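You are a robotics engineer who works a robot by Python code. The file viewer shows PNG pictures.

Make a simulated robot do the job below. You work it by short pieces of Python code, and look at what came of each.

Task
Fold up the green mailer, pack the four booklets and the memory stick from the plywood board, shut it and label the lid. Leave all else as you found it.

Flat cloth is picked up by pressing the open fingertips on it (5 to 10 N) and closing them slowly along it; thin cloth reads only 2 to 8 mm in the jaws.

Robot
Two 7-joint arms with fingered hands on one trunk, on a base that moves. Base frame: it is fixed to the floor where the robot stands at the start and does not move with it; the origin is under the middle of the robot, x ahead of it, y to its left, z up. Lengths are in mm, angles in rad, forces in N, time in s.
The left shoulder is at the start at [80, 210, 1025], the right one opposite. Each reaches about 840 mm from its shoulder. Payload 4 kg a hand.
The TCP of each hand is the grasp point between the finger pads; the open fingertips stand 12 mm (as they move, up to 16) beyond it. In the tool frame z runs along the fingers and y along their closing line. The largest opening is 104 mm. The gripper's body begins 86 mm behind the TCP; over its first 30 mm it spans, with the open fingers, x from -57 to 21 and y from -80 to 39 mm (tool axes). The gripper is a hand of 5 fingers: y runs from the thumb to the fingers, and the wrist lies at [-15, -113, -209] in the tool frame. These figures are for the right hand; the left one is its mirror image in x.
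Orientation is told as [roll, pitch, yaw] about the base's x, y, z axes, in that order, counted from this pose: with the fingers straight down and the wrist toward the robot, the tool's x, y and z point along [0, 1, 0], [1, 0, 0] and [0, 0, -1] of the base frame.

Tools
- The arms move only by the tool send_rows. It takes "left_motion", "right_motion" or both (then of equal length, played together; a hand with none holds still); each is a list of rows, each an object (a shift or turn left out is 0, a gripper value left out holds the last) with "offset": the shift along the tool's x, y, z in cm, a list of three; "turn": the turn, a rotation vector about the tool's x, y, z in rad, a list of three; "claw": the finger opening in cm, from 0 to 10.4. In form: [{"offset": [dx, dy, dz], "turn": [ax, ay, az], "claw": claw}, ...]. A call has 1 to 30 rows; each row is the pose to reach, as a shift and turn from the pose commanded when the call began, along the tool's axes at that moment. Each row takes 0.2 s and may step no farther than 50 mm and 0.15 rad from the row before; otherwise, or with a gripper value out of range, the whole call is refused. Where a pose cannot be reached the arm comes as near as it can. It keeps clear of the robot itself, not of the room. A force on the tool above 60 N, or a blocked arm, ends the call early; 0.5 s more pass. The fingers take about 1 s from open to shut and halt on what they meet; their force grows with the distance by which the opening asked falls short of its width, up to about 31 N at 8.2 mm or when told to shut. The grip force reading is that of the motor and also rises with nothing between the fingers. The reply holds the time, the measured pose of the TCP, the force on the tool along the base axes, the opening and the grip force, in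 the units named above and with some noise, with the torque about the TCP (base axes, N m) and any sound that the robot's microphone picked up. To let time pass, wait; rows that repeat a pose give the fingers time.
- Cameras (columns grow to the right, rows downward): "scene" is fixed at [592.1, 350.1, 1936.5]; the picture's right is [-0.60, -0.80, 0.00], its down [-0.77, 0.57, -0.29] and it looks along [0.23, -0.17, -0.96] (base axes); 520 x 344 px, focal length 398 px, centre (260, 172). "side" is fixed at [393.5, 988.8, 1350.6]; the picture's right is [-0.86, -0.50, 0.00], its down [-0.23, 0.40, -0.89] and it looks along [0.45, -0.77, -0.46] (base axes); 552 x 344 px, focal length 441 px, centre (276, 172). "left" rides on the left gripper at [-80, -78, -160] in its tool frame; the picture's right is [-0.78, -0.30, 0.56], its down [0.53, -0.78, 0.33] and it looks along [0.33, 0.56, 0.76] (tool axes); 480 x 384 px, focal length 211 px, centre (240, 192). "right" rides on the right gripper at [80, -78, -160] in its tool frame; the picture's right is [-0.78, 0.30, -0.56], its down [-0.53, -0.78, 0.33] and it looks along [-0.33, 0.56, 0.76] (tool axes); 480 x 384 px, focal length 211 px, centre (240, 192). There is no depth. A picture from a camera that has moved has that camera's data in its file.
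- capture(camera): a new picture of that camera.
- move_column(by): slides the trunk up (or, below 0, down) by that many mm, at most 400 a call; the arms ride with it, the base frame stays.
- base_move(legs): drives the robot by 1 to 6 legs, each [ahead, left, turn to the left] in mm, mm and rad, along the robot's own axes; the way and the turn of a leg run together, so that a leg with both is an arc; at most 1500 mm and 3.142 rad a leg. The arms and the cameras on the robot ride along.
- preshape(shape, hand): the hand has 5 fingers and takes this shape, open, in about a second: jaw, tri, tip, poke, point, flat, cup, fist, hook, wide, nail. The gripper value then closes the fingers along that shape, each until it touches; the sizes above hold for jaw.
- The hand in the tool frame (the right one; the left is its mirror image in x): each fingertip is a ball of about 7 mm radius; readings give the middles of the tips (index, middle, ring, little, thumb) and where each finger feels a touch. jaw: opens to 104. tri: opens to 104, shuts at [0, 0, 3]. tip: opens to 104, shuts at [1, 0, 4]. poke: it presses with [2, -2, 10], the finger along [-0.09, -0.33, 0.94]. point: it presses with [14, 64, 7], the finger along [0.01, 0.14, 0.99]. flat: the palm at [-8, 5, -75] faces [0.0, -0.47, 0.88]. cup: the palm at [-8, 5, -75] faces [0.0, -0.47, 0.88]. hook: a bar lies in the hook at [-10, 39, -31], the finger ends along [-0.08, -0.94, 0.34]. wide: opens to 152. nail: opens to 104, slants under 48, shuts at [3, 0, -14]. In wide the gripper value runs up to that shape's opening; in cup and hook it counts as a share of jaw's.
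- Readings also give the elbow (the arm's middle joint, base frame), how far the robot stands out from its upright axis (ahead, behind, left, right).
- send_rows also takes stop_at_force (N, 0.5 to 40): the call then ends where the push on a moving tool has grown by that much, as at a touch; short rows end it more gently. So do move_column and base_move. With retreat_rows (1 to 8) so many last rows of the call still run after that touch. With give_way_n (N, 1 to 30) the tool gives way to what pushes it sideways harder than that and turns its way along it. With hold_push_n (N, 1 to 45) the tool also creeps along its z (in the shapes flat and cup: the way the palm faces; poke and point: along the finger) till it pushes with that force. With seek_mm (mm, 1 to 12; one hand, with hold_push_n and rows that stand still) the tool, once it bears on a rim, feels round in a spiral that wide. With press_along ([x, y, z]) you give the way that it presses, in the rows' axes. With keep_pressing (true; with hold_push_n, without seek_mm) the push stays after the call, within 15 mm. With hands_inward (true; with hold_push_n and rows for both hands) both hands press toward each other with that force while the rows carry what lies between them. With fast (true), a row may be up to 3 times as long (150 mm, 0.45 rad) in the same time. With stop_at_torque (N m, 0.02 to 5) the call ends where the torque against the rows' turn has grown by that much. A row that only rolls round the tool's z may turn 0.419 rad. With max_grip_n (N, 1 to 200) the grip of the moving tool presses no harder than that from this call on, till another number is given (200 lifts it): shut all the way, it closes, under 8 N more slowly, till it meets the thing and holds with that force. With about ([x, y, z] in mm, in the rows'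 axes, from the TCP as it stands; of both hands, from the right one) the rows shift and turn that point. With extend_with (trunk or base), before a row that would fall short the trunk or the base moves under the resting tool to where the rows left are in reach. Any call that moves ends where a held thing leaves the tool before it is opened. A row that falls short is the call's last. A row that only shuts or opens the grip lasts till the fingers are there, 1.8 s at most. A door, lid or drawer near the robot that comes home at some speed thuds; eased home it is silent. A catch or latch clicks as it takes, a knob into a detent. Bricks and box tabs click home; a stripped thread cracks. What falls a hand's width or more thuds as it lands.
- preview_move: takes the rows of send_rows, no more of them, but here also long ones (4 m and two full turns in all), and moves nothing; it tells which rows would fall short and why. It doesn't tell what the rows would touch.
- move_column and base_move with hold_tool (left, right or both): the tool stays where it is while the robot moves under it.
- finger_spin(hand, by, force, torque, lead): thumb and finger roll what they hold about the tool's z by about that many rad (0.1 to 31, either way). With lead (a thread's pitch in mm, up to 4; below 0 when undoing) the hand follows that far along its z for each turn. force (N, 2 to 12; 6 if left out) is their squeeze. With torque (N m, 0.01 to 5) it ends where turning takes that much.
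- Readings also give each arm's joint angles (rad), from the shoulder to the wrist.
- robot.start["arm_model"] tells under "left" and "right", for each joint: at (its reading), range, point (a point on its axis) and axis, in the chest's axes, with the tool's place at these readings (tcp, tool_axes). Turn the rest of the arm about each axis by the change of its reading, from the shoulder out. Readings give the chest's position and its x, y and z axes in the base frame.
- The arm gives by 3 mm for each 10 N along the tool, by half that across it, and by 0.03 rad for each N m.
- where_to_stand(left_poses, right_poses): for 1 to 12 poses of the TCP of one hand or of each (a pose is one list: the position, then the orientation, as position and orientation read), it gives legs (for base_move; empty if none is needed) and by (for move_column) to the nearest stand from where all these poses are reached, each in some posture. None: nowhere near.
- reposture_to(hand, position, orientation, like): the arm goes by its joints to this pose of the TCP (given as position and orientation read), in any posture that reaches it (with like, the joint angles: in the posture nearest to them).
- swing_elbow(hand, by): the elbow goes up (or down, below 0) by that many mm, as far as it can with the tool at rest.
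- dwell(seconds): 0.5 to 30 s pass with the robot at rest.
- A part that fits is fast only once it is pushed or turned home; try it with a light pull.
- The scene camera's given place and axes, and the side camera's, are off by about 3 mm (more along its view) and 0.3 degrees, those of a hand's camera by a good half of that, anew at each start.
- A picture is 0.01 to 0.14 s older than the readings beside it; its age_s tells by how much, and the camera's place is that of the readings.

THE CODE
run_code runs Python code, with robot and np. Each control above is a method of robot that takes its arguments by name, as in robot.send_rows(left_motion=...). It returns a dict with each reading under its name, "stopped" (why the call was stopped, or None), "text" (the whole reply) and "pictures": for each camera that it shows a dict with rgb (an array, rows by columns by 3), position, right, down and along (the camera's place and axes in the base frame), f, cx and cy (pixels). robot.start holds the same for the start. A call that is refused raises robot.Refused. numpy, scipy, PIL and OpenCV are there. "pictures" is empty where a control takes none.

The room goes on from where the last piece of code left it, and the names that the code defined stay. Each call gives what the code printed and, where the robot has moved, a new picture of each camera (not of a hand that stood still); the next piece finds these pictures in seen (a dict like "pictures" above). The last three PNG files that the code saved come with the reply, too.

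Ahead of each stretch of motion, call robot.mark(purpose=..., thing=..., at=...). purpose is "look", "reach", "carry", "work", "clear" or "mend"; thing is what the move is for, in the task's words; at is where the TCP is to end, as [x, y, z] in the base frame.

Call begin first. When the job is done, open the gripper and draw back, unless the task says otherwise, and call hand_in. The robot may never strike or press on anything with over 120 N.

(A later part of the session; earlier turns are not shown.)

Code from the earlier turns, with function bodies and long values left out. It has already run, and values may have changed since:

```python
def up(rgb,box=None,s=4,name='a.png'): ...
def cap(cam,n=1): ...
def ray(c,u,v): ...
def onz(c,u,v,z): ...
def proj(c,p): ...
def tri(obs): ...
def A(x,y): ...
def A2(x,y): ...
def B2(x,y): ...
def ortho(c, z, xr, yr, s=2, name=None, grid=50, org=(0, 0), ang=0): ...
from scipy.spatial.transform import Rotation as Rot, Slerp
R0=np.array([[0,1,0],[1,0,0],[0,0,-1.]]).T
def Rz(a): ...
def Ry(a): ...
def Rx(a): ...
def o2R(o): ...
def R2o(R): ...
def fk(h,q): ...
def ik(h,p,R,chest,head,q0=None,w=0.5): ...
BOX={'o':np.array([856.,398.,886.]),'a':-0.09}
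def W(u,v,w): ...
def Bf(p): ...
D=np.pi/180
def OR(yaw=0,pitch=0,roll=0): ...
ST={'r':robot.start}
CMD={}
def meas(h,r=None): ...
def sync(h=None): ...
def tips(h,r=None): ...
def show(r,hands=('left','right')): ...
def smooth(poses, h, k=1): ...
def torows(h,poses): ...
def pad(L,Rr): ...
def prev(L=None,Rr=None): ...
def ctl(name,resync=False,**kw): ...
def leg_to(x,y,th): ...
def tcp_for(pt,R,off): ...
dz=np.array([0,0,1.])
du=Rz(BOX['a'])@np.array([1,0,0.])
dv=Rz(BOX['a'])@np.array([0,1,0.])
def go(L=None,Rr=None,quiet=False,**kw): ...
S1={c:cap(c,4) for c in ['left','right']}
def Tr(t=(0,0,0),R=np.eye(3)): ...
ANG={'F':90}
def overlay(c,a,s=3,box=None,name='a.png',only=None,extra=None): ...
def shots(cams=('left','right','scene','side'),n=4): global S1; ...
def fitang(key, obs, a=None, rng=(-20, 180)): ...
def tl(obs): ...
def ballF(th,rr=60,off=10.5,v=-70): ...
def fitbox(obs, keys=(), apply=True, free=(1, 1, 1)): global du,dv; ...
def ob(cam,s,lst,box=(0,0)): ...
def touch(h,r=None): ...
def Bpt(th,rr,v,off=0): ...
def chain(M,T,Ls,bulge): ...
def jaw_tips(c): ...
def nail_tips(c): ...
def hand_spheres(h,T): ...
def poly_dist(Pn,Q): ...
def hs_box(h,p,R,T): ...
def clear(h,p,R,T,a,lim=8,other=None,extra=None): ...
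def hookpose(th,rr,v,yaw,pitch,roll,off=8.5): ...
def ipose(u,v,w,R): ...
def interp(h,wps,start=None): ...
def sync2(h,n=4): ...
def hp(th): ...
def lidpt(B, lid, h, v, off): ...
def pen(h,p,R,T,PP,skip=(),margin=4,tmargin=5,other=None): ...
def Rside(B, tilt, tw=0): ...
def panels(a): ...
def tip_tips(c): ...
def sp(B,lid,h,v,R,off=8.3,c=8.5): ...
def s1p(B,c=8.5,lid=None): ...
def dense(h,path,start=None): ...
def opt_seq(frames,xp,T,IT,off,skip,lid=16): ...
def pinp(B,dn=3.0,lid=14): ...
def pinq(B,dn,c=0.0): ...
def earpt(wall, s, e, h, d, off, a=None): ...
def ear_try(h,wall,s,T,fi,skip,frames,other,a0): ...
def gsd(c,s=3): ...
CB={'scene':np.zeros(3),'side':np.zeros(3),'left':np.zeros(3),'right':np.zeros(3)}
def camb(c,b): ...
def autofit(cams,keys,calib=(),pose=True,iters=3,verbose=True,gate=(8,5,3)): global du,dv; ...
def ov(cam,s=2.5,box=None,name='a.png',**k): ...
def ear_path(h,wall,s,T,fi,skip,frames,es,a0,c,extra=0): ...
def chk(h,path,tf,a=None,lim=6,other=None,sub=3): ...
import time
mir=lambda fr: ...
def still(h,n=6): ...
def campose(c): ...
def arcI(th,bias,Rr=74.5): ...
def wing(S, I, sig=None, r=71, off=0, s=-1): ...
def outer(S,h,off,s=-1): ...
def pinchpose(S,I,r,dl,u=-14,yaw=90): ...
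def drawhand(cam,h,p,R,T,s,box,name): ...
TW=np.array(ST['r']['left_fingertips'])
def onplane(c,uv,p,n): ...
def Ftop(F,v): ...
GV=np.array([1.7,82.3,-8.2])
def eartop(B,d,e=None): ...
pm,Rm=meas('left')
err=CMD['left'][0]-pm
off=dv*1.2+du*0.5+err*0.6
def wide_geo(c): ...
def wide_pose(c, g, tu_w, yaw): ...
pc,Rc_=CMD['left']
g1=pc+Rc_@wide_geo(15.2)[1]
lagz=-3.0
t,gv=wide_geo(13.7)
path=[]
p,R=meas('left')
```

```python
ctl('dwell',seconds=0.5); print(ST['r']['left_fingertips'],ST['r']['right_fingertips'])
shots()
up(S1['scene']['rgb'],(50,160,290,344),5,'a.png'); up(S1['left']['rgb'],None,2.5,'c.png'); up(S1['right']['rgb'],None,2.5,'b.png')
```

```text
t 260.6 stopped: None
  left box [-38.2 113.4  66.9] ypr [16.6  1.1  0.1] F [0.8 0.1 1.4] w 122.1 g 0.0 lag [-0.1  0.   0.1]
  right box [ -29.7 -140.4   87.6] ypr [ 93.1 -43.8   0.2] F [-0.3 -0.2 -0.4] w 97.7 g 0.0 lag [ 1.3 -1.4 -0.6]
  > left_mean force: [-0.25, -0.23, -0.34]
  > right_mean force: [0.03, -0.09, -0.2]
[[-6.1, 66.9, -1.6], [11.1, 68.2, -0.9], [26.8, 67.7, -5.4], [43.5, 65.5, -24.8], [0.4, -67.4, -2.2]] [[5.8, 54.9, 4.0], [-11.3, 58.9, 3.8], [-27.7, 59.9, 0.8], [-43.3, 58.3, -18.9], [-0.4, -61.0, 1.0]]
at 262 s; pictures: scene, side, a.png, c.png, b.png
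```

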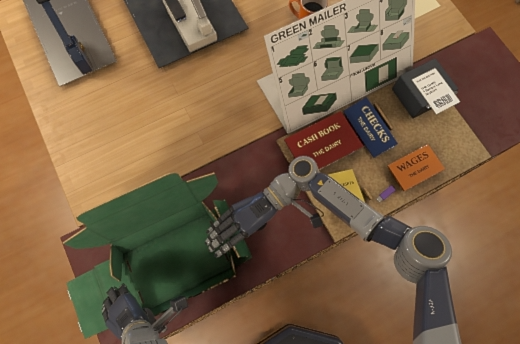

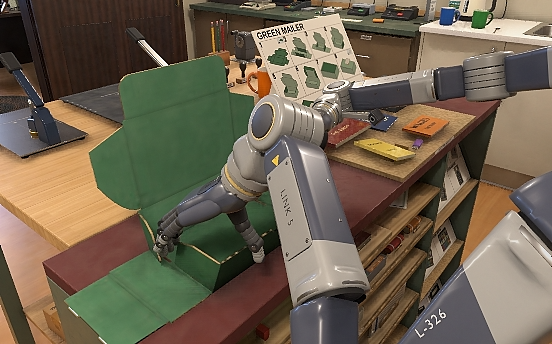

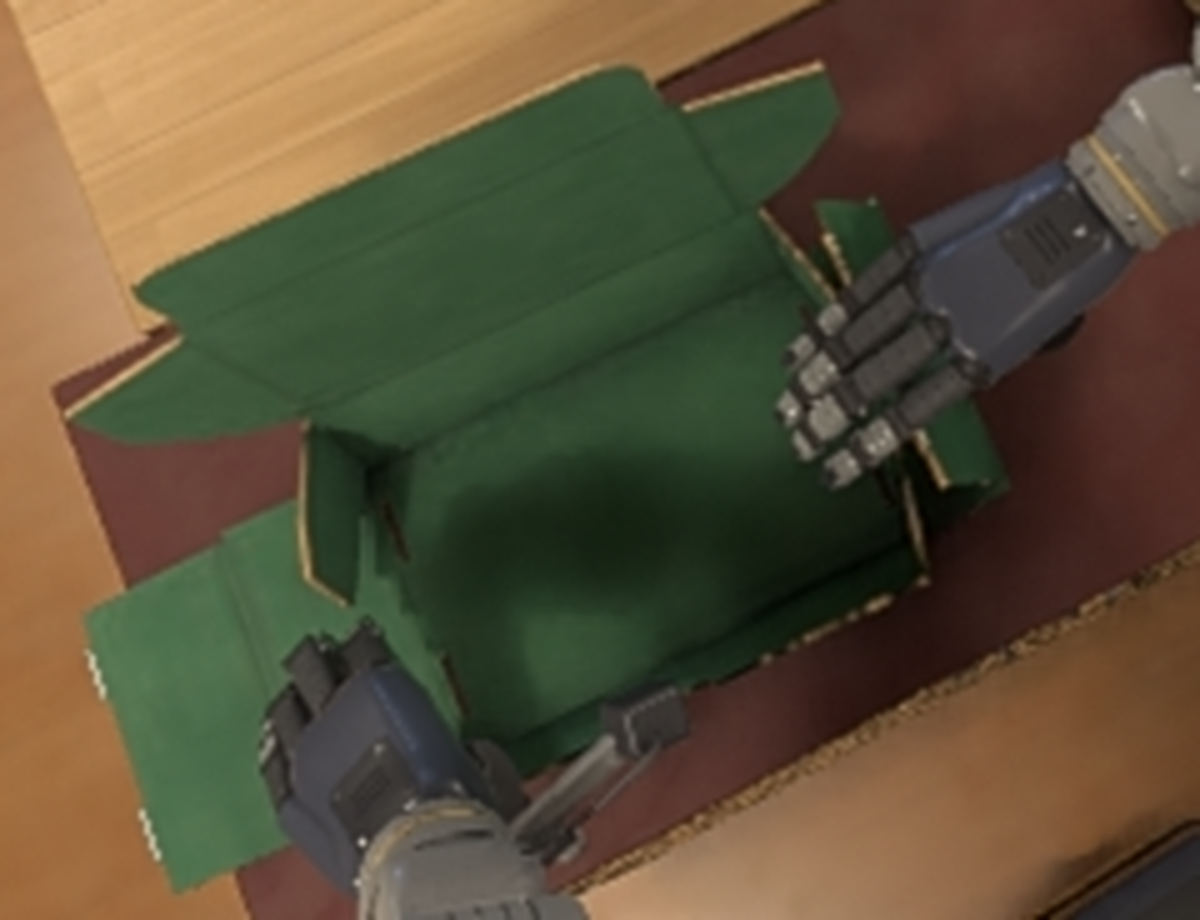

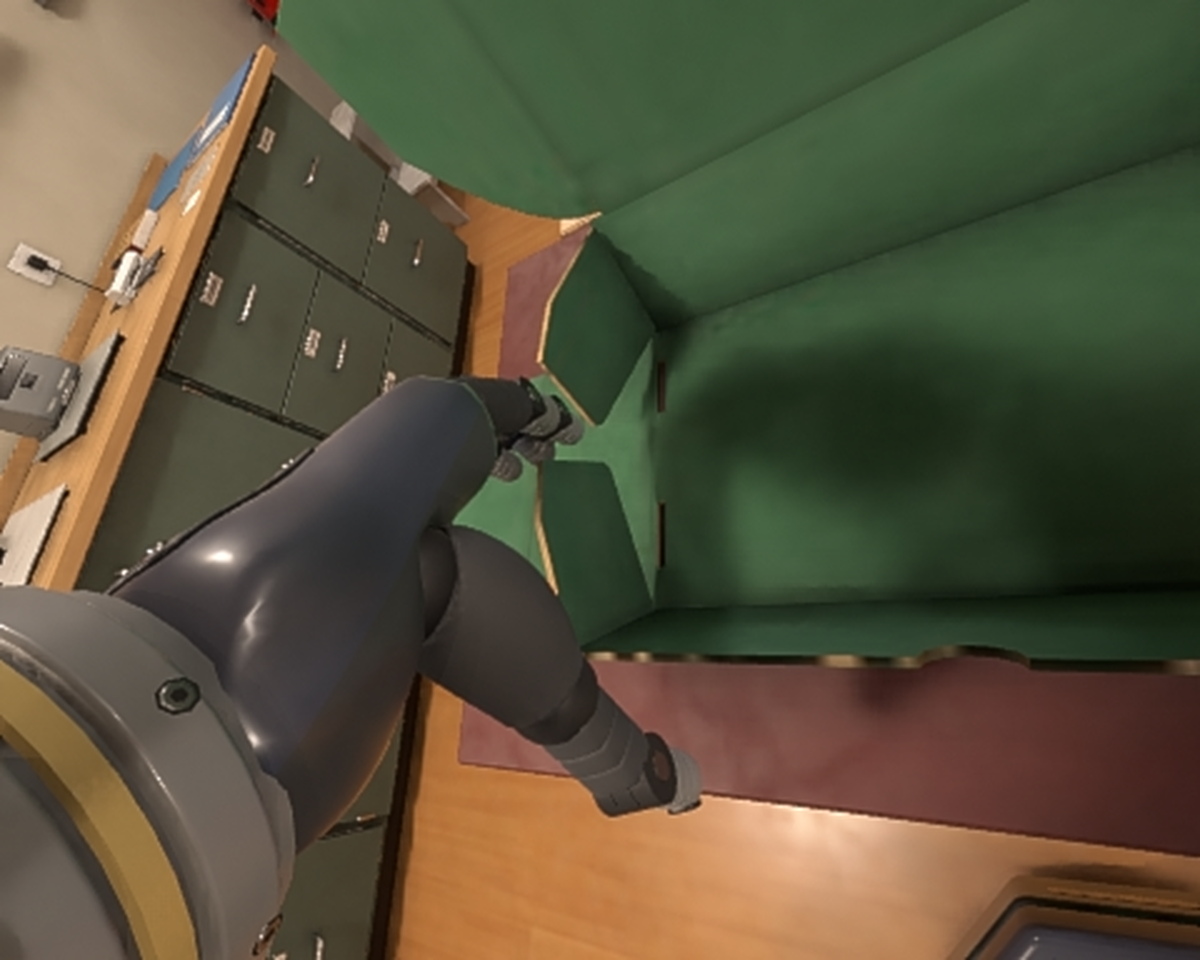

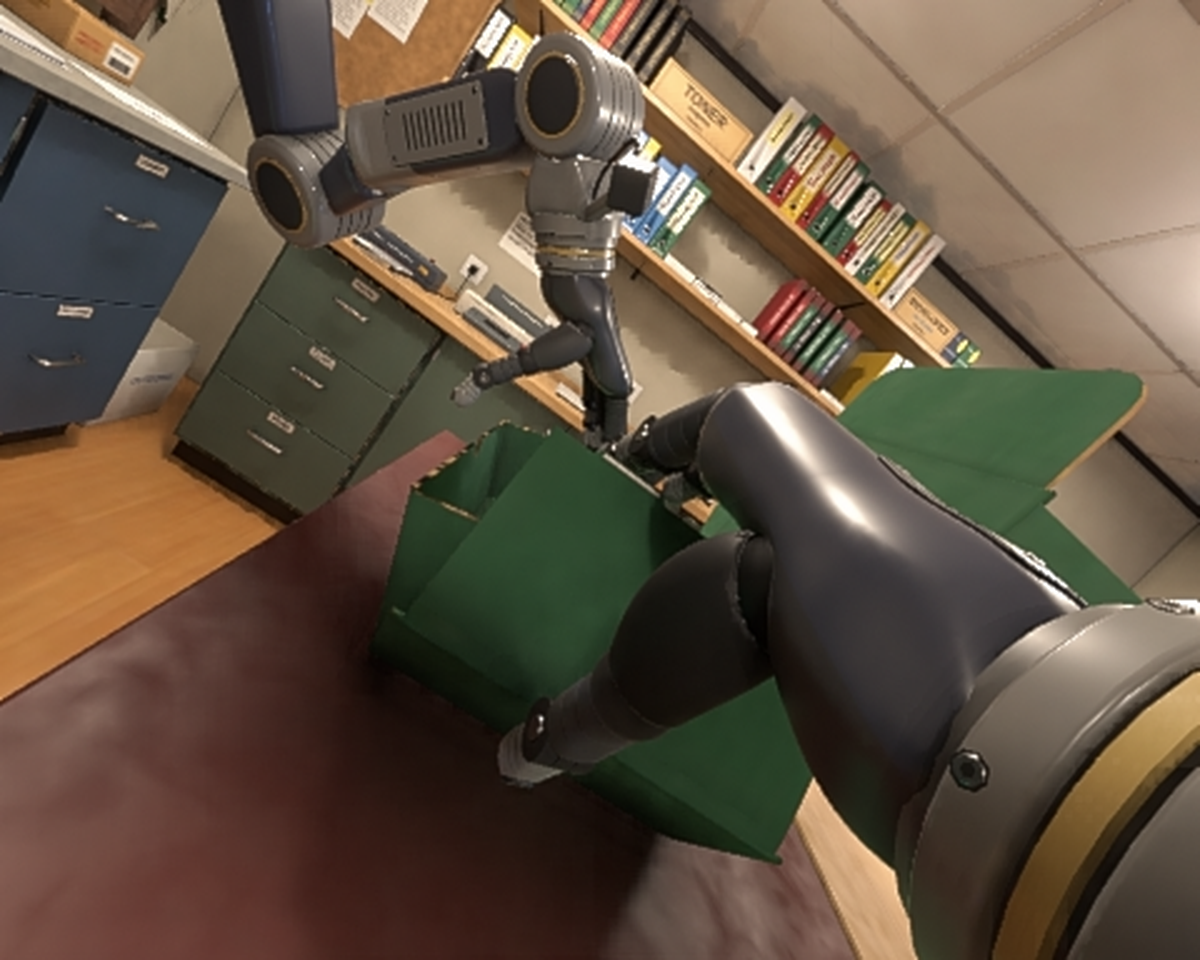

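```python
ANG.update(F=66,B=67,lid=8,SR=48,IR=68)
o_=[(camb(c,CB['scene']),u,v,pt) for c,u,v,pt in ob('scene',5,[(305,422,('B',2)),(762,212,('B',1)),(88,615,('IL',10)),(178,892,('IL',1)),(925,582,('F',1))],(50,160))]
fitbox(o_)
autofit(('scene','side','left','right'),('F','B','lid','SR','IR'),(),1)
autofit(('scene','side','left','right'),('F','B','lid','SR','IR'),(),1)
for h in ('left','right'):
    p,R=meas(h); print(h,Bf(p),Rot.from_matrix(Rz(-BOX['a'])@R@R0.T).as_euler('ZYX')/D,[Bf(q) for q in tips(h)[[0,1,4]]])
ov('left',2.5,None,'c.png'); ov('scene',5,(50,160,290,344),'b.png'); ov('right',2.5,None,'a.png')
```

```text
shift [18.5  1.  -8.2] {} res [-0.1 -2.8 -2.  -2.3  0.1  0.7  0.6  0.8  1.3  3.2]
[787.7 468.3 881. ] -0.1859 {'F': 73.1, 'B': 75.5, 'lid': 9.1, 'SR': 45.6, 'IR': 66.7} {'scene': 200, 'side': 171, 'left': 48, 'right': 143} med 0.62 {}
[787.7 468.4 881. ] -0.1862 {'F': 73.1, 'B': 75.8, 'lid': 8.7, 'SR': 45.5, 'IR': 66.8} {'scene': 204, 'side': 171, 'left': 48, 'right': 144} med 0.63 {}
left [-74.2 104.8  66.9] [24.5  1.1  0.1] [array([-10.8, 127. ,  67.2]), array([-16.7, 143.1,  66.4]), array([-135.6,   77.2,   70.4])]
right [ -30.8 -145.4   87.6] [101.  -43.8   0.2] [array([ -44.6, -104.9,  122.7]), array([-28.4, -98.9, 125.6]), array([ -22.1, -187.9,   44.7])]
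at 262 s; pictures: c.png, b.png, a.png
```

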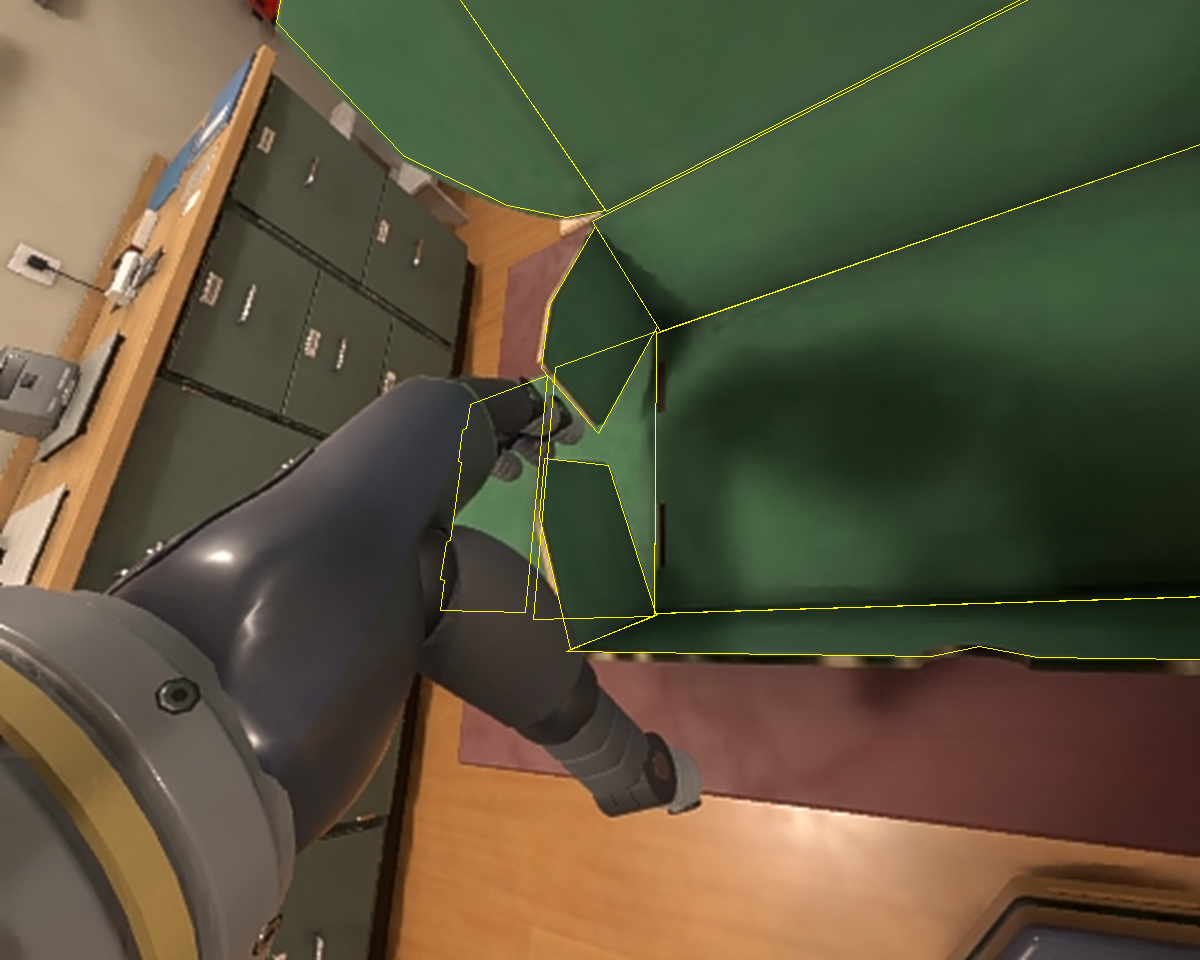

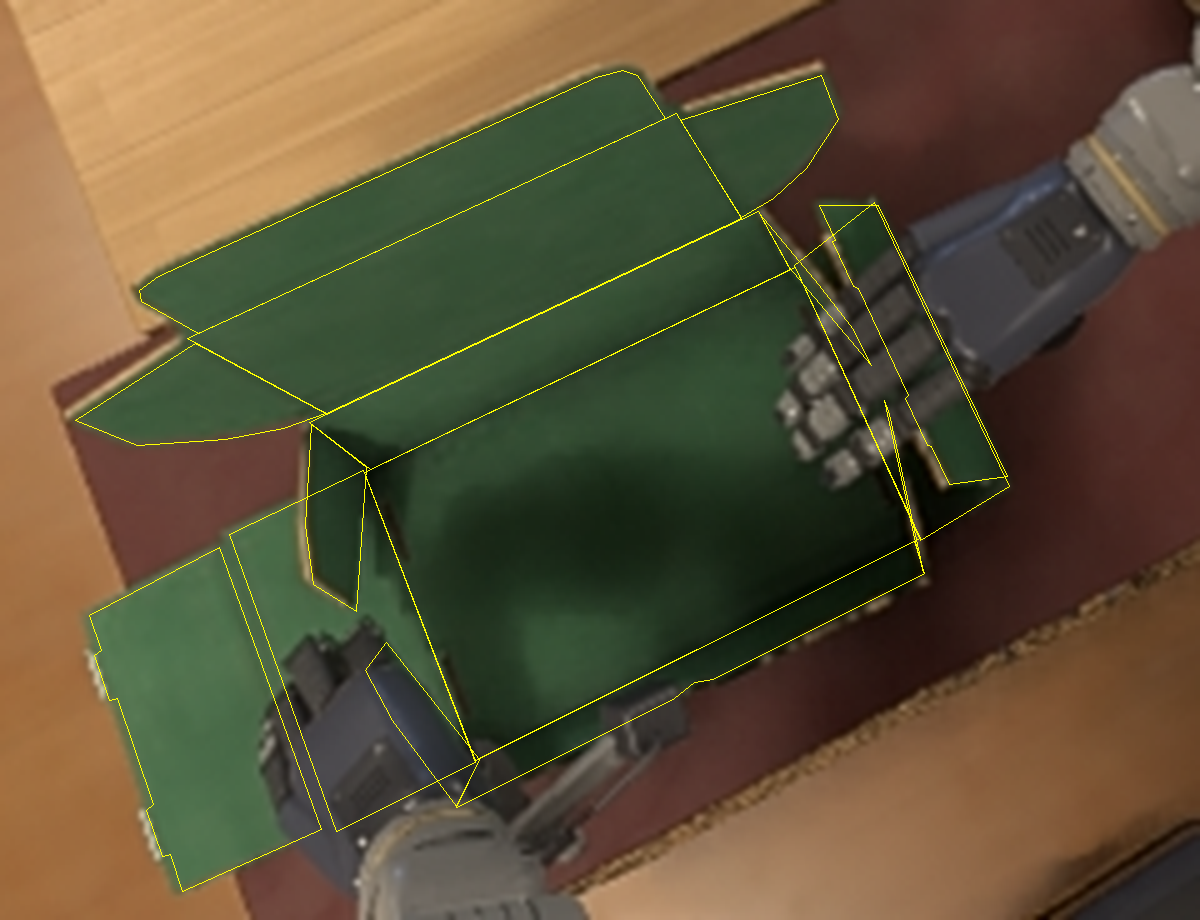

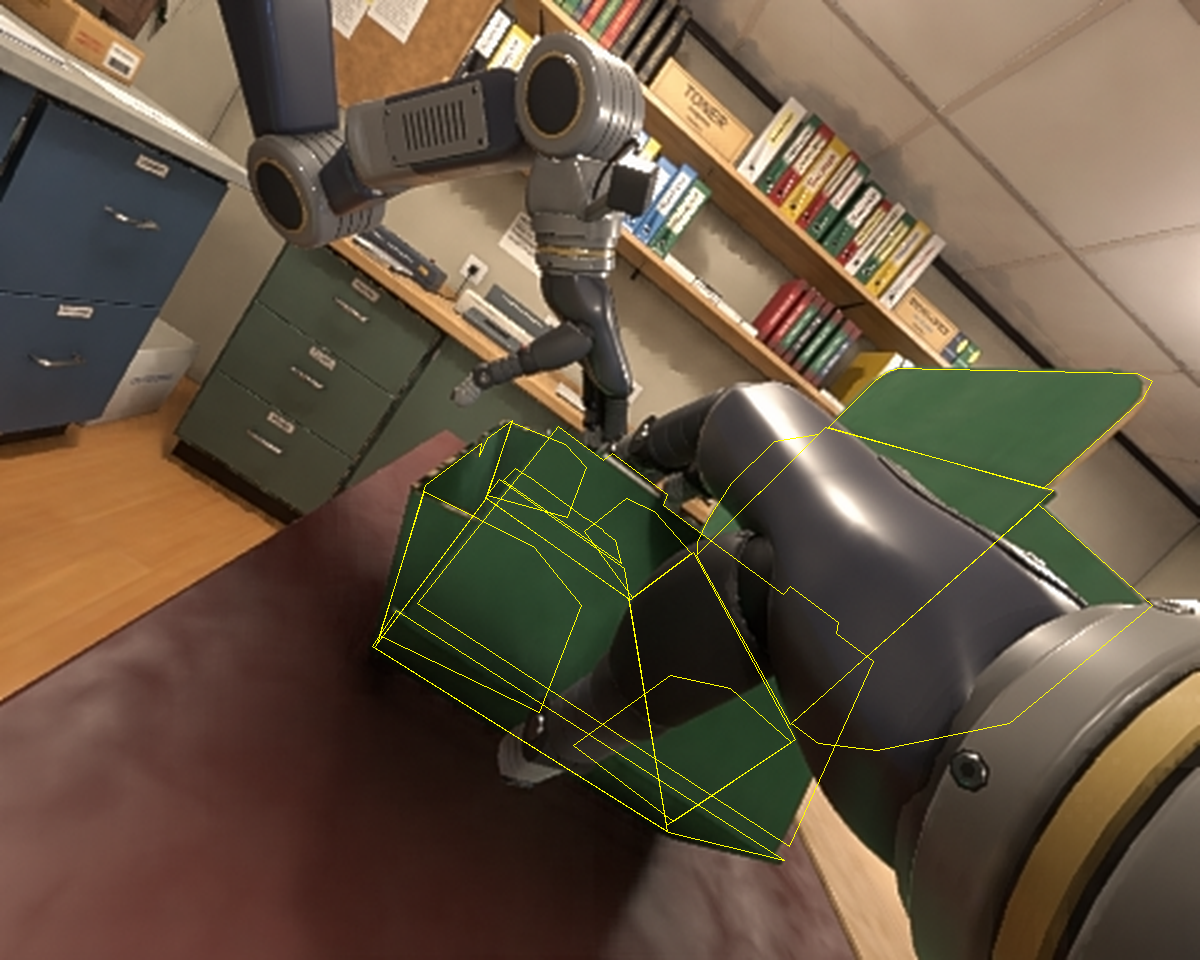

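```python
def simroll(F0,mu,S=89,rest=None,verbose=False,e0=75,phimax=268):
    # quasi-static: q=(F,e,sig); inner wall direction phi is driven; left side signs, front ear
    rest=(F0-4.5)*D if rest is None else rest*D
    kF,ke,kc=140.,39.,93.; fF,fe,fc=11.,3.5,7.   # N mm/rad, dry friction N mm
    pts=np.array([(69.5,24),(68.7,36),(68,47),(61,60),(54,72),(45,72),(30,72)],float)
    def P(F,e):
        h,d=pts[:,0],pts[:,1]; return np.c_[-79-h*np.cos(F)+d*np.sin(e)*np.sin(F),120+d*np.cos(e),1.2+h*np.sin(F)+d*np.sin(e)*np.cos(F)]
    c0=np.array([123,1.2]); c1=c0+74*np.array([np.cos(S*D),np.sin(S*D)])
    def gaps(q,phi):
        X=P(q[0],q[1]); a=S*D+q[2]; c2=c1+6.5*np.array([np.cos(a),np.sin(a)]); G_=[]
        for o,an,L,lo in ((c0,S*D,74,0),(c1,a,6.5,-2),(c2,phi,71,-1)):
            t=np.array([np.cos(an),np.sin(an)]); n=np.array([-np.sin(an),np.cos(an)])
            s=(X[:,1:]-o)@t; g=(X[:,1:]-o)@n-1.2-1.0*abs(n[0])
            G_.append(np.c_[X[:,0],s,np.where((s>lo)&(s<L+2)&(X[:,0]>-80),g,9)])
        return np.concatenate(G_)
    q=np.array([F0*D,92*D,30*D]); rc=np.array([32.,32.])*D; kp=30.; out=[]
    from scipy.optimize import minimize as mz
    N=np.zeros(len(pts)*3); pprev=140*D
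    for phi in np.r_[[140]*3,np.arange(141,phimax+1,1.0)]*D:
        G0=gaps(q,pprev); q0=q.copy()
        for it in range(4):
            def E(x):
                x=q0+x*D; G_=gaps(x,phi); pe=np.clip(-G_[:,2],0,None); tau=phi-S*D-x[2]; sm=lambda y,ep:np.sqrt(y*y+ep*ep)
                sl=np.sqrt(np.sum((G_[:,:2]-G0[:,:2])**2,1)+0.01**2)
                return 0.5*kF*(x[0]-rest)**2+0.5*ke*(x[1]-(e0-5)*D)**2+0.5*kc*((x[2]-rc[0])**2+(tau-rc[1])**2)+0.5*kp*np.sum(pe**2)+mu*N@sl+fF*sm(x[0]-q0[0],2e-4)+fe*sm(x[1]-q0[1],2e-4)+fc*(sm(x[2]-q0[2],2e-4)+sm(x[2]-q0[2]-(phi-pprev),2e-4))+1e4*max(0,x[1]-150*D)**2
            s=mz(E,(q-q0)/D,method='Nelder-Mead',options=dict(xatol=2e-3,fatol=1e-5,initial_simplex=(q-q0)/D+np.r_[np.zeros((1,3)),np.eye(3)*0.4]))
            q=q0+s.x*D; N=0.4*N+0.6*kp*np.clip(-gaps(q,phi)[:,2],0,None)
        rc=np.maximum(rc,0.5*np.array([q[2],phi-S*D-q[2]])); pprev=phi
        out.append((phi/D,*(q/D),N.sum()))
        if N.sum()>150: break
    return np.array(out)
t0=time.time()
for F0,mu in [(76,0.35),(76,0.5),(73,0.35)]:
    o=simroll(F0,mu); print(F0,mu,round(time.time()-t0)); print(o[::12].round(0).astype(int).tolist(),o[-1].round(0))
```

```text
76 0.35 5
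[[140, 76, 90, 30, 0], [150, 76, 90, 30, 0], [162, 76, 91, 35, 1], [174, 76, 91, 41, 1], [186, 76, 92, 45, 4], [198, 76, 91, 44, 14], [210, 77, 91, 43, 24], [222, 77, 90, 43, 35], [234, 77, 90, 44, 48], [246, 77, 90, 46, 66], [258, 77, 89, 49, 94]] [268.  77.  89.  53. 132.]
76 0.5 10
[[140, 76, 90, 30, 0], [150, 76, 90, 30, 1], [162, 76, 91, 35, 1], [174, 76, 91, 41, 1], [186, 76, 92, 45, 4], [198, 76, 91, 44, 16], [210, 76, 91, 42, 27], [222, 76, 90, 42, 41], [234, 76, 90, 42, 53], [246, 76, 90, 44, 76], [258, 77, 89, 47, 109]] [268.  77.  89.  51. 150.]
73 0.35 14
[[140, 73, 91, 29, 0], [150, 73, 91, 29, 0], [162, 73, 91, 32, 3], [174, 73, 91, 33, 8], [186, 73, 91, 34, 20], [198, 74, 91, 31, 32], [210, 74, 90, 29, 47], [222, 74, 89, 29, 63], [234, 74, 89, 30, 84], [246, 74, 89, 34, 116]] [253.  74.  89.  36. 153.]
at 262 s; pictures: none, as the robot has not moved
```

```python
for F0,mu in [(80,0.4),(82,0.4),(84,0.4),(86,0.4),(80,0.2),(76,0.2)]:
    o=simroll(F0,mu,rest=69); print(F0,mu); print(o[3::20].round(0).astype(int).tolist(),o[-1].round(0))
```

```text
80 0.4
[[141, 78, 89, 29, 0], [161, 78, 90, 35, 1], [181, 78, 91, 45, 1], [201, 78, 92, 51, 8], [221, 78, 91, 50, 25], [241, 78, 90, 51, 43], [261, 78, 90, 56, 79]] [268.  78.  89.  59. 103.]
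82 0.4
[[141, 78, 89, 29, 0], [161, 78, 90, 35, 1], [181, 78, 91, 45, 1], [201, 78, 92, 52, 6], [221, 78, 91, 51, 22], [241, 78, 90, 53, 40], [261, 78, 90, 57, 74]] [268.  78.  89.  60.  96.]
84 0.4
[[141, 78, 89, 29, 0], [161, 78, 90, 35, 1], [181, 78, 91, 45, 1], [201, 78, 92, 52, 5], [221, 78, 91, 52, 22], [241, 78, 90, 53, 39], [261, 78, 90, 57, 73]] [268.  79.  89.  60.  94.]
86 0.4
[[141, 78, 89, 29, 0], [161, 78, 90, 35, 1], [181, 78, 91, 45, 1], [201, 78, 92, 52, 5], [221, 78, 91, 52, 21], [241, 78, 90, 53, 38], [261, 79, 90, 58, 72]] [268.  79.  89.  60.  93.]
80 0.2
[[141, 76, 90, 29, 0], [161, 76, 90, 35, 1], [181, 76, 92, 45, 1], [201, 78, 92, 53, 3], [221, 80, 91, 62, 3], [241, 81, 91, 71, 3], [261, 83, 90, 82, 2]] [268.  83.  90.  86.   2.]
76 0.2
[[141, 75, 90, 29, 0], [161, 75, 91, 35, 1], [181, 75, 92, 43, 2], [201, 78, 92, 53, 3], [221, 80, 91, 62, 3], [241, 81, 91, 71, 3], [261, 83, 90, 82, 2]] [268.  83.  90.  86.   2.]
at 262 s; pictures: none, as the robot has not moved
```

```python
ANG['eBL']=70; ANG['eFL']=78
sync('left'); CMD['right']=(meas('right')[0],CMD['right'][1])
pp,Rp=pinchpose(ANG['SR'],ANG['IR'],45,-7,u=-20); print(Bf(pp))
wr=[(W(-29,-149,90),OR(99,-37,0),10.2,1),(W(-27,-153,91),OR(97,-29,0),9.4,1),(W(-25,-157,93),OR(95,-21,0),8.2,1),(W(-23,-160,96),OR(93,-13,0),6.8,1),(W(-22,-162,100),OR(92,-5,0),5.4,1),(W(-21,-162,103),OR(91,3,0),4,1),(W(-20,-161,106),OR(90,10,0),2.8,1),(pp,Rp,1.8,1)]
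R_=interp('right',wr); print(len(R_),chk('right',R_,jaw_tips,ANG,8))
pm,Rm=CMD['left']; Rl=OR(20,-2,0); g0=eartop(ANG['B'],36); pl_=tcp_for(g0,Rl,GV)+dv*1; print(Bf(pm),Bf(pl_),Bf(g0),Bf(pl_+Rl@TW[4]))
wl=[(pm+dz*12,Rm,12.2),(pm+dz*24+du*4,OR(24,0,0),13.2),(pm+dz*27+du*16,OR(23,-1,0),14.4),(pm+dz*24+du*30,OR(22,-1.5,0),15.2),(pl_+dz*17-du*12,OR(21,-2,0),15.2),(pl_+dz*11-du*3,Rl,15.2),(pl_+dz*7,Rl,15.2),(pl_+dz*7,Rl,15.2)]
for p,R,c in wl: t,gv=wide_geo(c); print(Bf(p+R@gv),Bf(p+R@t))
L_=dense('left',wl); r=prev(L_,R_)
if 'every row' in r['text']:
    robot.mark(purpose='mend',thing="mailer's right inner wall (anchor) and back-left ear",at=pp.tolist())
    go(L_,R_)
    go(None,[(pp,Rp,0.0)],max_grip_n=12)
    shots(); autofit(('scene','side','left','right'),('F','B','lid','SR','IR'),(),1); p,R=meas('left'); print(Bf(p+R@GV),Bf(eartop(ANG['B'],36)))
    ov('left',7,(170,110,320,230),'c.png',extra=[p+R@GV,eartop(ANG['B'],36)]); ov('right',2.5,None,'a.png')
```

```text
[ -20.  -157.6  105.2]
8 {'th3/SR': (4, 0), 'lit3/IR': (5, 7), 'idx3/IR': (6, 7), 'mid3/IR': (6, 7), 'ring3/IR': (6, 7), 'th3/IR': (7, 0)}
[-74.2 104.8  66.9] [-13.4 103.7  65.2] [ 63.  132.3  76.2] [-91.5  75.1  77. ]
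[-13.7 134.2  74.4] [-126.    80.8   82.2]
[ -4.8 135.7  90.7] [-126.9   79.2   95.1]
[ 13.1 136.9  99.4] [-121.2   77.7  100.4]
[ 31.3 137.1 100.7] [-111.6   77.2   99.5]
[ 50.5 134.6  92.7] [-93.4  77.3  90.1]
[ 60.1 133.3  86.7] [-84.8  78.5  84.1]
[ 63.1 133.3  82.7] [-81.8  78.5  80.1]
[ 63.1 133.3  82.7] [-81.8  78.5  80.1]
every row is in reach
left fingertips at the last pose, as now bent (base frame): [[860.0, 578.0, 958.0], [859.0, 595.0, 957.0], [856.0, 611.0, 961.0], [850.0, 627.0, 980.0], [726.0, 562.0, 954.0]]
right fingertips at the last pose, as now bent (base frame): [[743.0, 369.0, 968.0], [760.0, 370.0, 967.0], [777.0, 368.0, 969.0], [793.0, 369.0, 989.0], [728.0, 260.0, 1001.0]]
t 265.8 stopped: None
  left box [-15.4 104.4  73.4] ypr [20.  -2.1  0.1] F [ 0.2 -0.2 -1.1] w 151.8 g 0.1 lag [ 2.  -0.7 -1.2]
  right box [ -20.6 -157.3  105.6] ypr [89.5 15.5  0.1] F [-0.1  0.3  0. ] w 18.5 g 0.0 lag [ 0.6 -0.3 -0.4]
  > left joints allow a turn about the tool's z of: [2.618, -0.873]
  > right joints allow a turn about the tool's z of: [0.175, -1.047]
t 267.3 stopped: None
  right box [ -20.5 -156.9  105.4] ypr [89.6 15.4  0. ] F [0.4 0.6 0.1] w 1.5 g 11.7 lag [ 0.5 -0.7 -0.2]
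  > left_mean force: [-0.19, -0.06, 0.18]
  > right_mean force: [-0.17, 0.18, -0.05]
  > right_touch: [[6.4, 1.4, 3.9], [-11.4, -0.3, 3.5], [-27.6, -1.4, 1.3], [-41.7, -2.4, -12.6], [0.0, -2.7, 1.8]]
  > right joints allow a turn about the tool's z of: [0.175, -1.047]
[797.9 468.8 881. ] -0.2472 {'F': 72.3, 'B': 75.8, 'lid': 7.6, 'SR': 45.1, 'IR': 62.2} {'scene': 202, 'side': 169, 'left': 53, 'right': 110} med 0.61 {}
[ 43.1 134.9  84.4] [ 63.1 132.3  76.2]
at 267 s; pictures: scene, right, left, side, c.png, a.png
```

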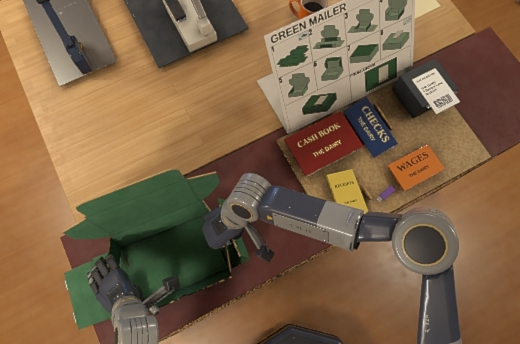

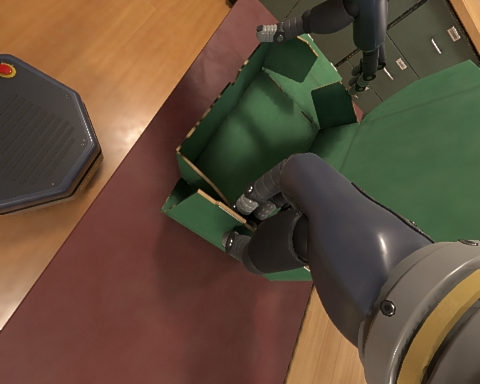

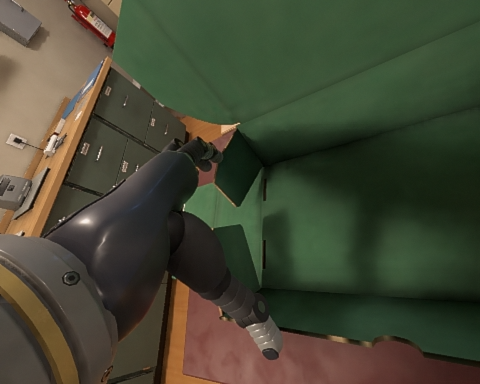

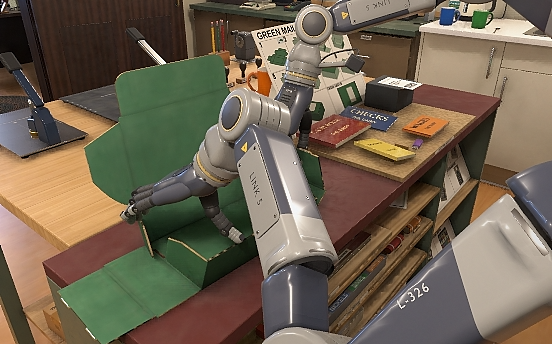

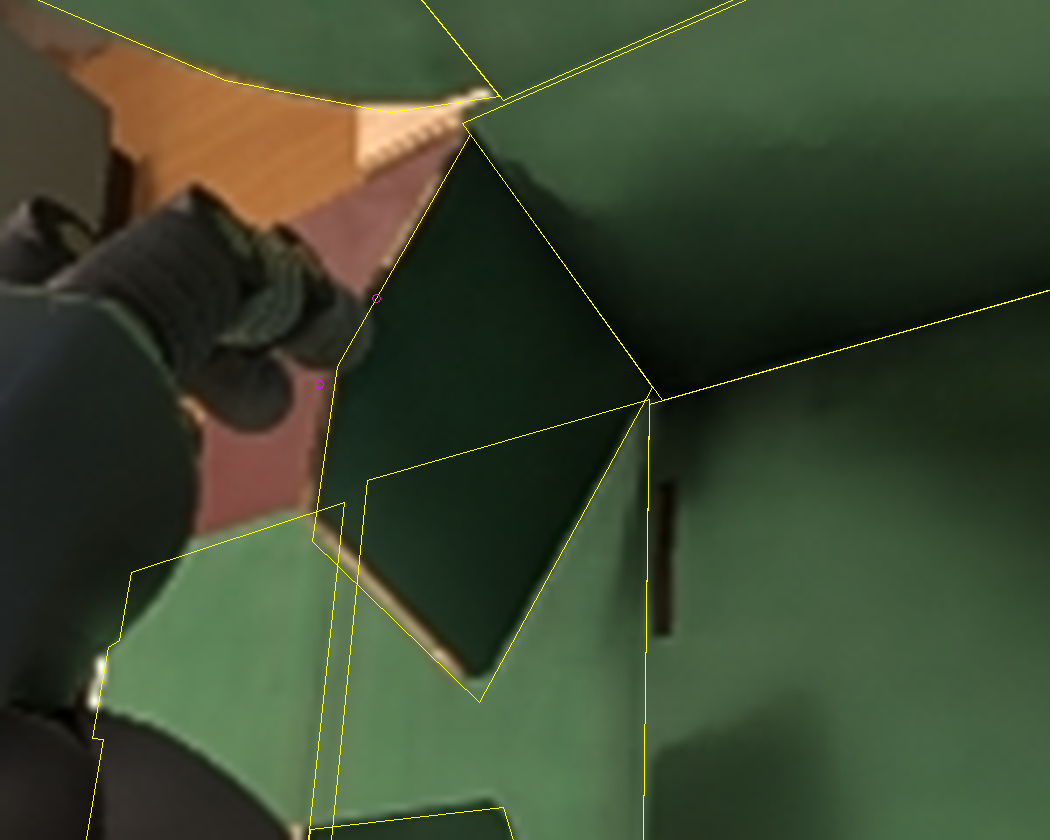

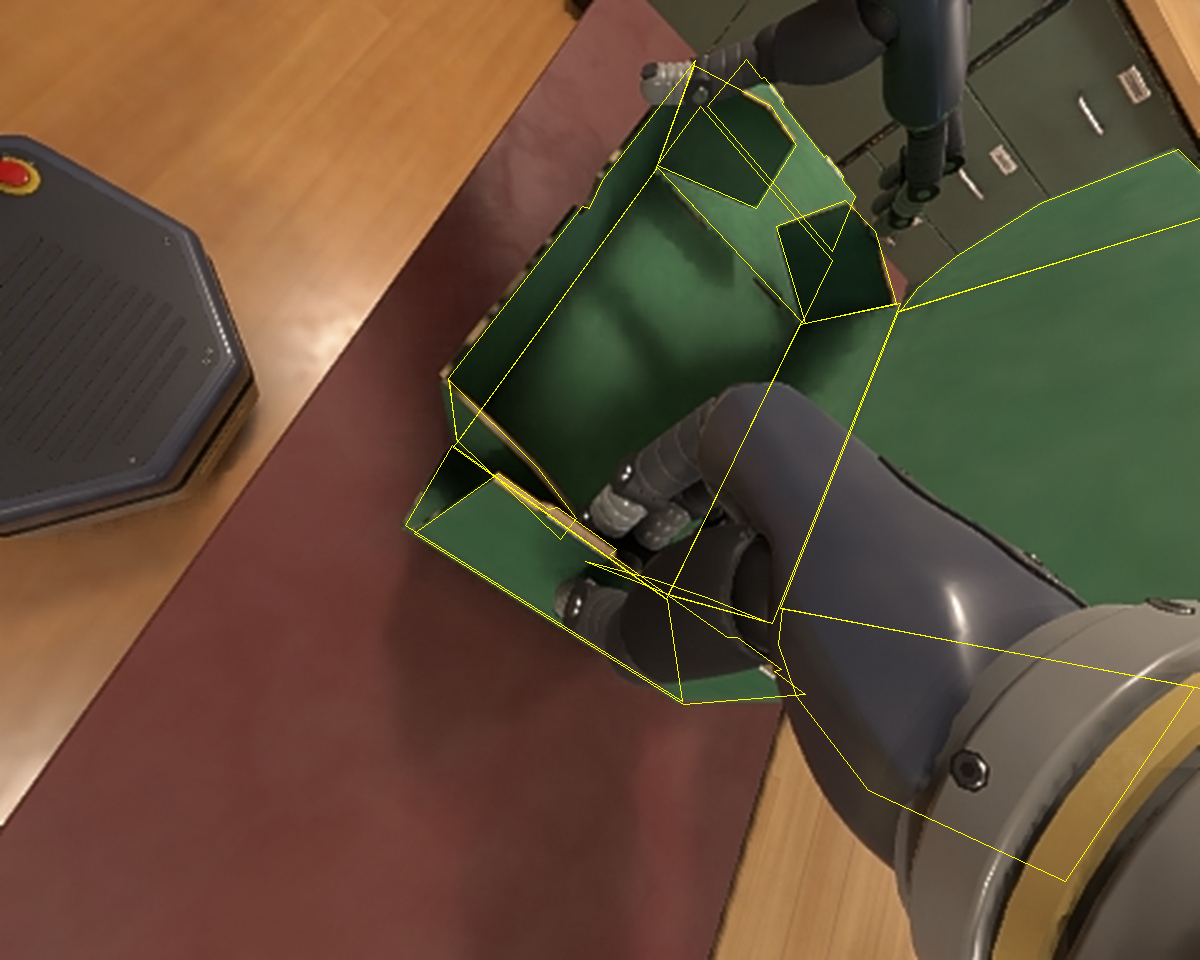

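```python
pm,Rm=meas('left'); err=CMD['left'][0]-pm; print(err)
off=dv*1.0+err*0.4; B0=ANG['B']; path=[]
Rl=OR(21,-1,0); pl_=tcp_for(eartop(B0,34),Rl,GV)+off
path+=[(pl_+dz*11-du*10,OR(22.5,-1.5,0),15.2),(pl_+dz*8-du*2,Rl,15.2),(pl_+dz*4,Rl,15.2)]
for B,dzz,yw,pt in [(B0,0,21,-0.5),(B0+1,-2,20.5,0.5),(80,-2.5,20,1.5),(83,-2.8,19.5,2.5),(86,-3,19,3),(89,-3,18.5,3),(91.5,-3,18,2.5),(93,-3,18,2),(93,-3,18,1.5)]:
    R=OR(yw,pt,0); p=tcp_for(eartop(B,34),R,GV)+off+dz*dzz; path.append((p,R,15.2)); print(B,Bf(p+R@GV),Bf(p+R@TW[4]))
robot.mark(purpose='mend',thing="mailer's back wall (upright, by its ear)",at=path[-1][0].tolist())
go(dense('left',path))
shots(); ANG['B']=87; autofit(('scene','side','left','right'),('F','B','lid'),(),1); p,R=meas('left'); print(Bf(p+R@GV),Bf(eartop(ANG['B'],34)),Bf(p+R@TW[4]),Bf(Ftop(ANG['F'],90)),ST['r']['left_fingertips'])
ov('left',2.5,None,'c.png',extra=[p+R@GV]); ov('right',6,(230,0,410,150),'a.png')
```

```text
[ 1.6 -1.4 -1. ]
75.82813358103796 [ 65.7 132.2  75.5] [-87.7  71.3  80.5]
76.82813358103796 [ 64.4 132.2  73.2] [-89.4  72.7  81.1]
80 [ 60.3 132.2  71.7] [-93.9  74.1  82.6]
83 [ 56.5 132.2  70.3] [-98.   75.5  84. ]
86 [ 52.7 132.2  68.8] [-102.1   76.9   83.9]
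89 [ 49.  132.2  67.3] [-106.3   78.3   82.4]
91.5 [ 46.  132.2  65.9] [-109.9   79.6   79.6]
93 [ 44.3 132.2  65. ] [-111.8   79.5   77.2]
93 [ 44.3 132.2  65. ] [-111.9   79.5   75.8]
t 270.2 stopped: None
  left box [-32.9 105.4  60.5] ypr [17.8  0.9 -0.1] F [ 1.5 -0.5  4.3] w 151.8 g 0.1 lag [-0.8 -0.3 -1.6]
  > left_touch: [[-5.8, 90.4, -11.6], [5.6, 79.3, -10.5], -, -, -]
  > right_touch: [[6.4, 1.3, 4.4], [-10.6, 0.6, 3.7], [-27.4, -1.3, 1.3], -, [-0.2, -2.9, 2.3]]
  > left joints allow a turn about the tool's z of: [2.443, -1.047]
[797.7 468.4 881. ] -0.2446 {'F': 72.5, 'B': 88.9, 'lid': 9.6} {'scene': 159, 'side': 175, 'left': 51, 'right': 124} med 0.57 {}
[ 45.5 132.6  67.4] [ 48.4 131.6  70.8] [-111.1   80.9   76.5] [-102.3   90.    70.9] [[-5.8, 84.1, -15.3], [11.2, 83.1, -12.8], [27.0, 84.3, -18.0], [46.2, 77.6, -37.1], [0.9, -84.7, -15.5]]
at 270 s; pictures: scene, left, side, c.png, a.png
```

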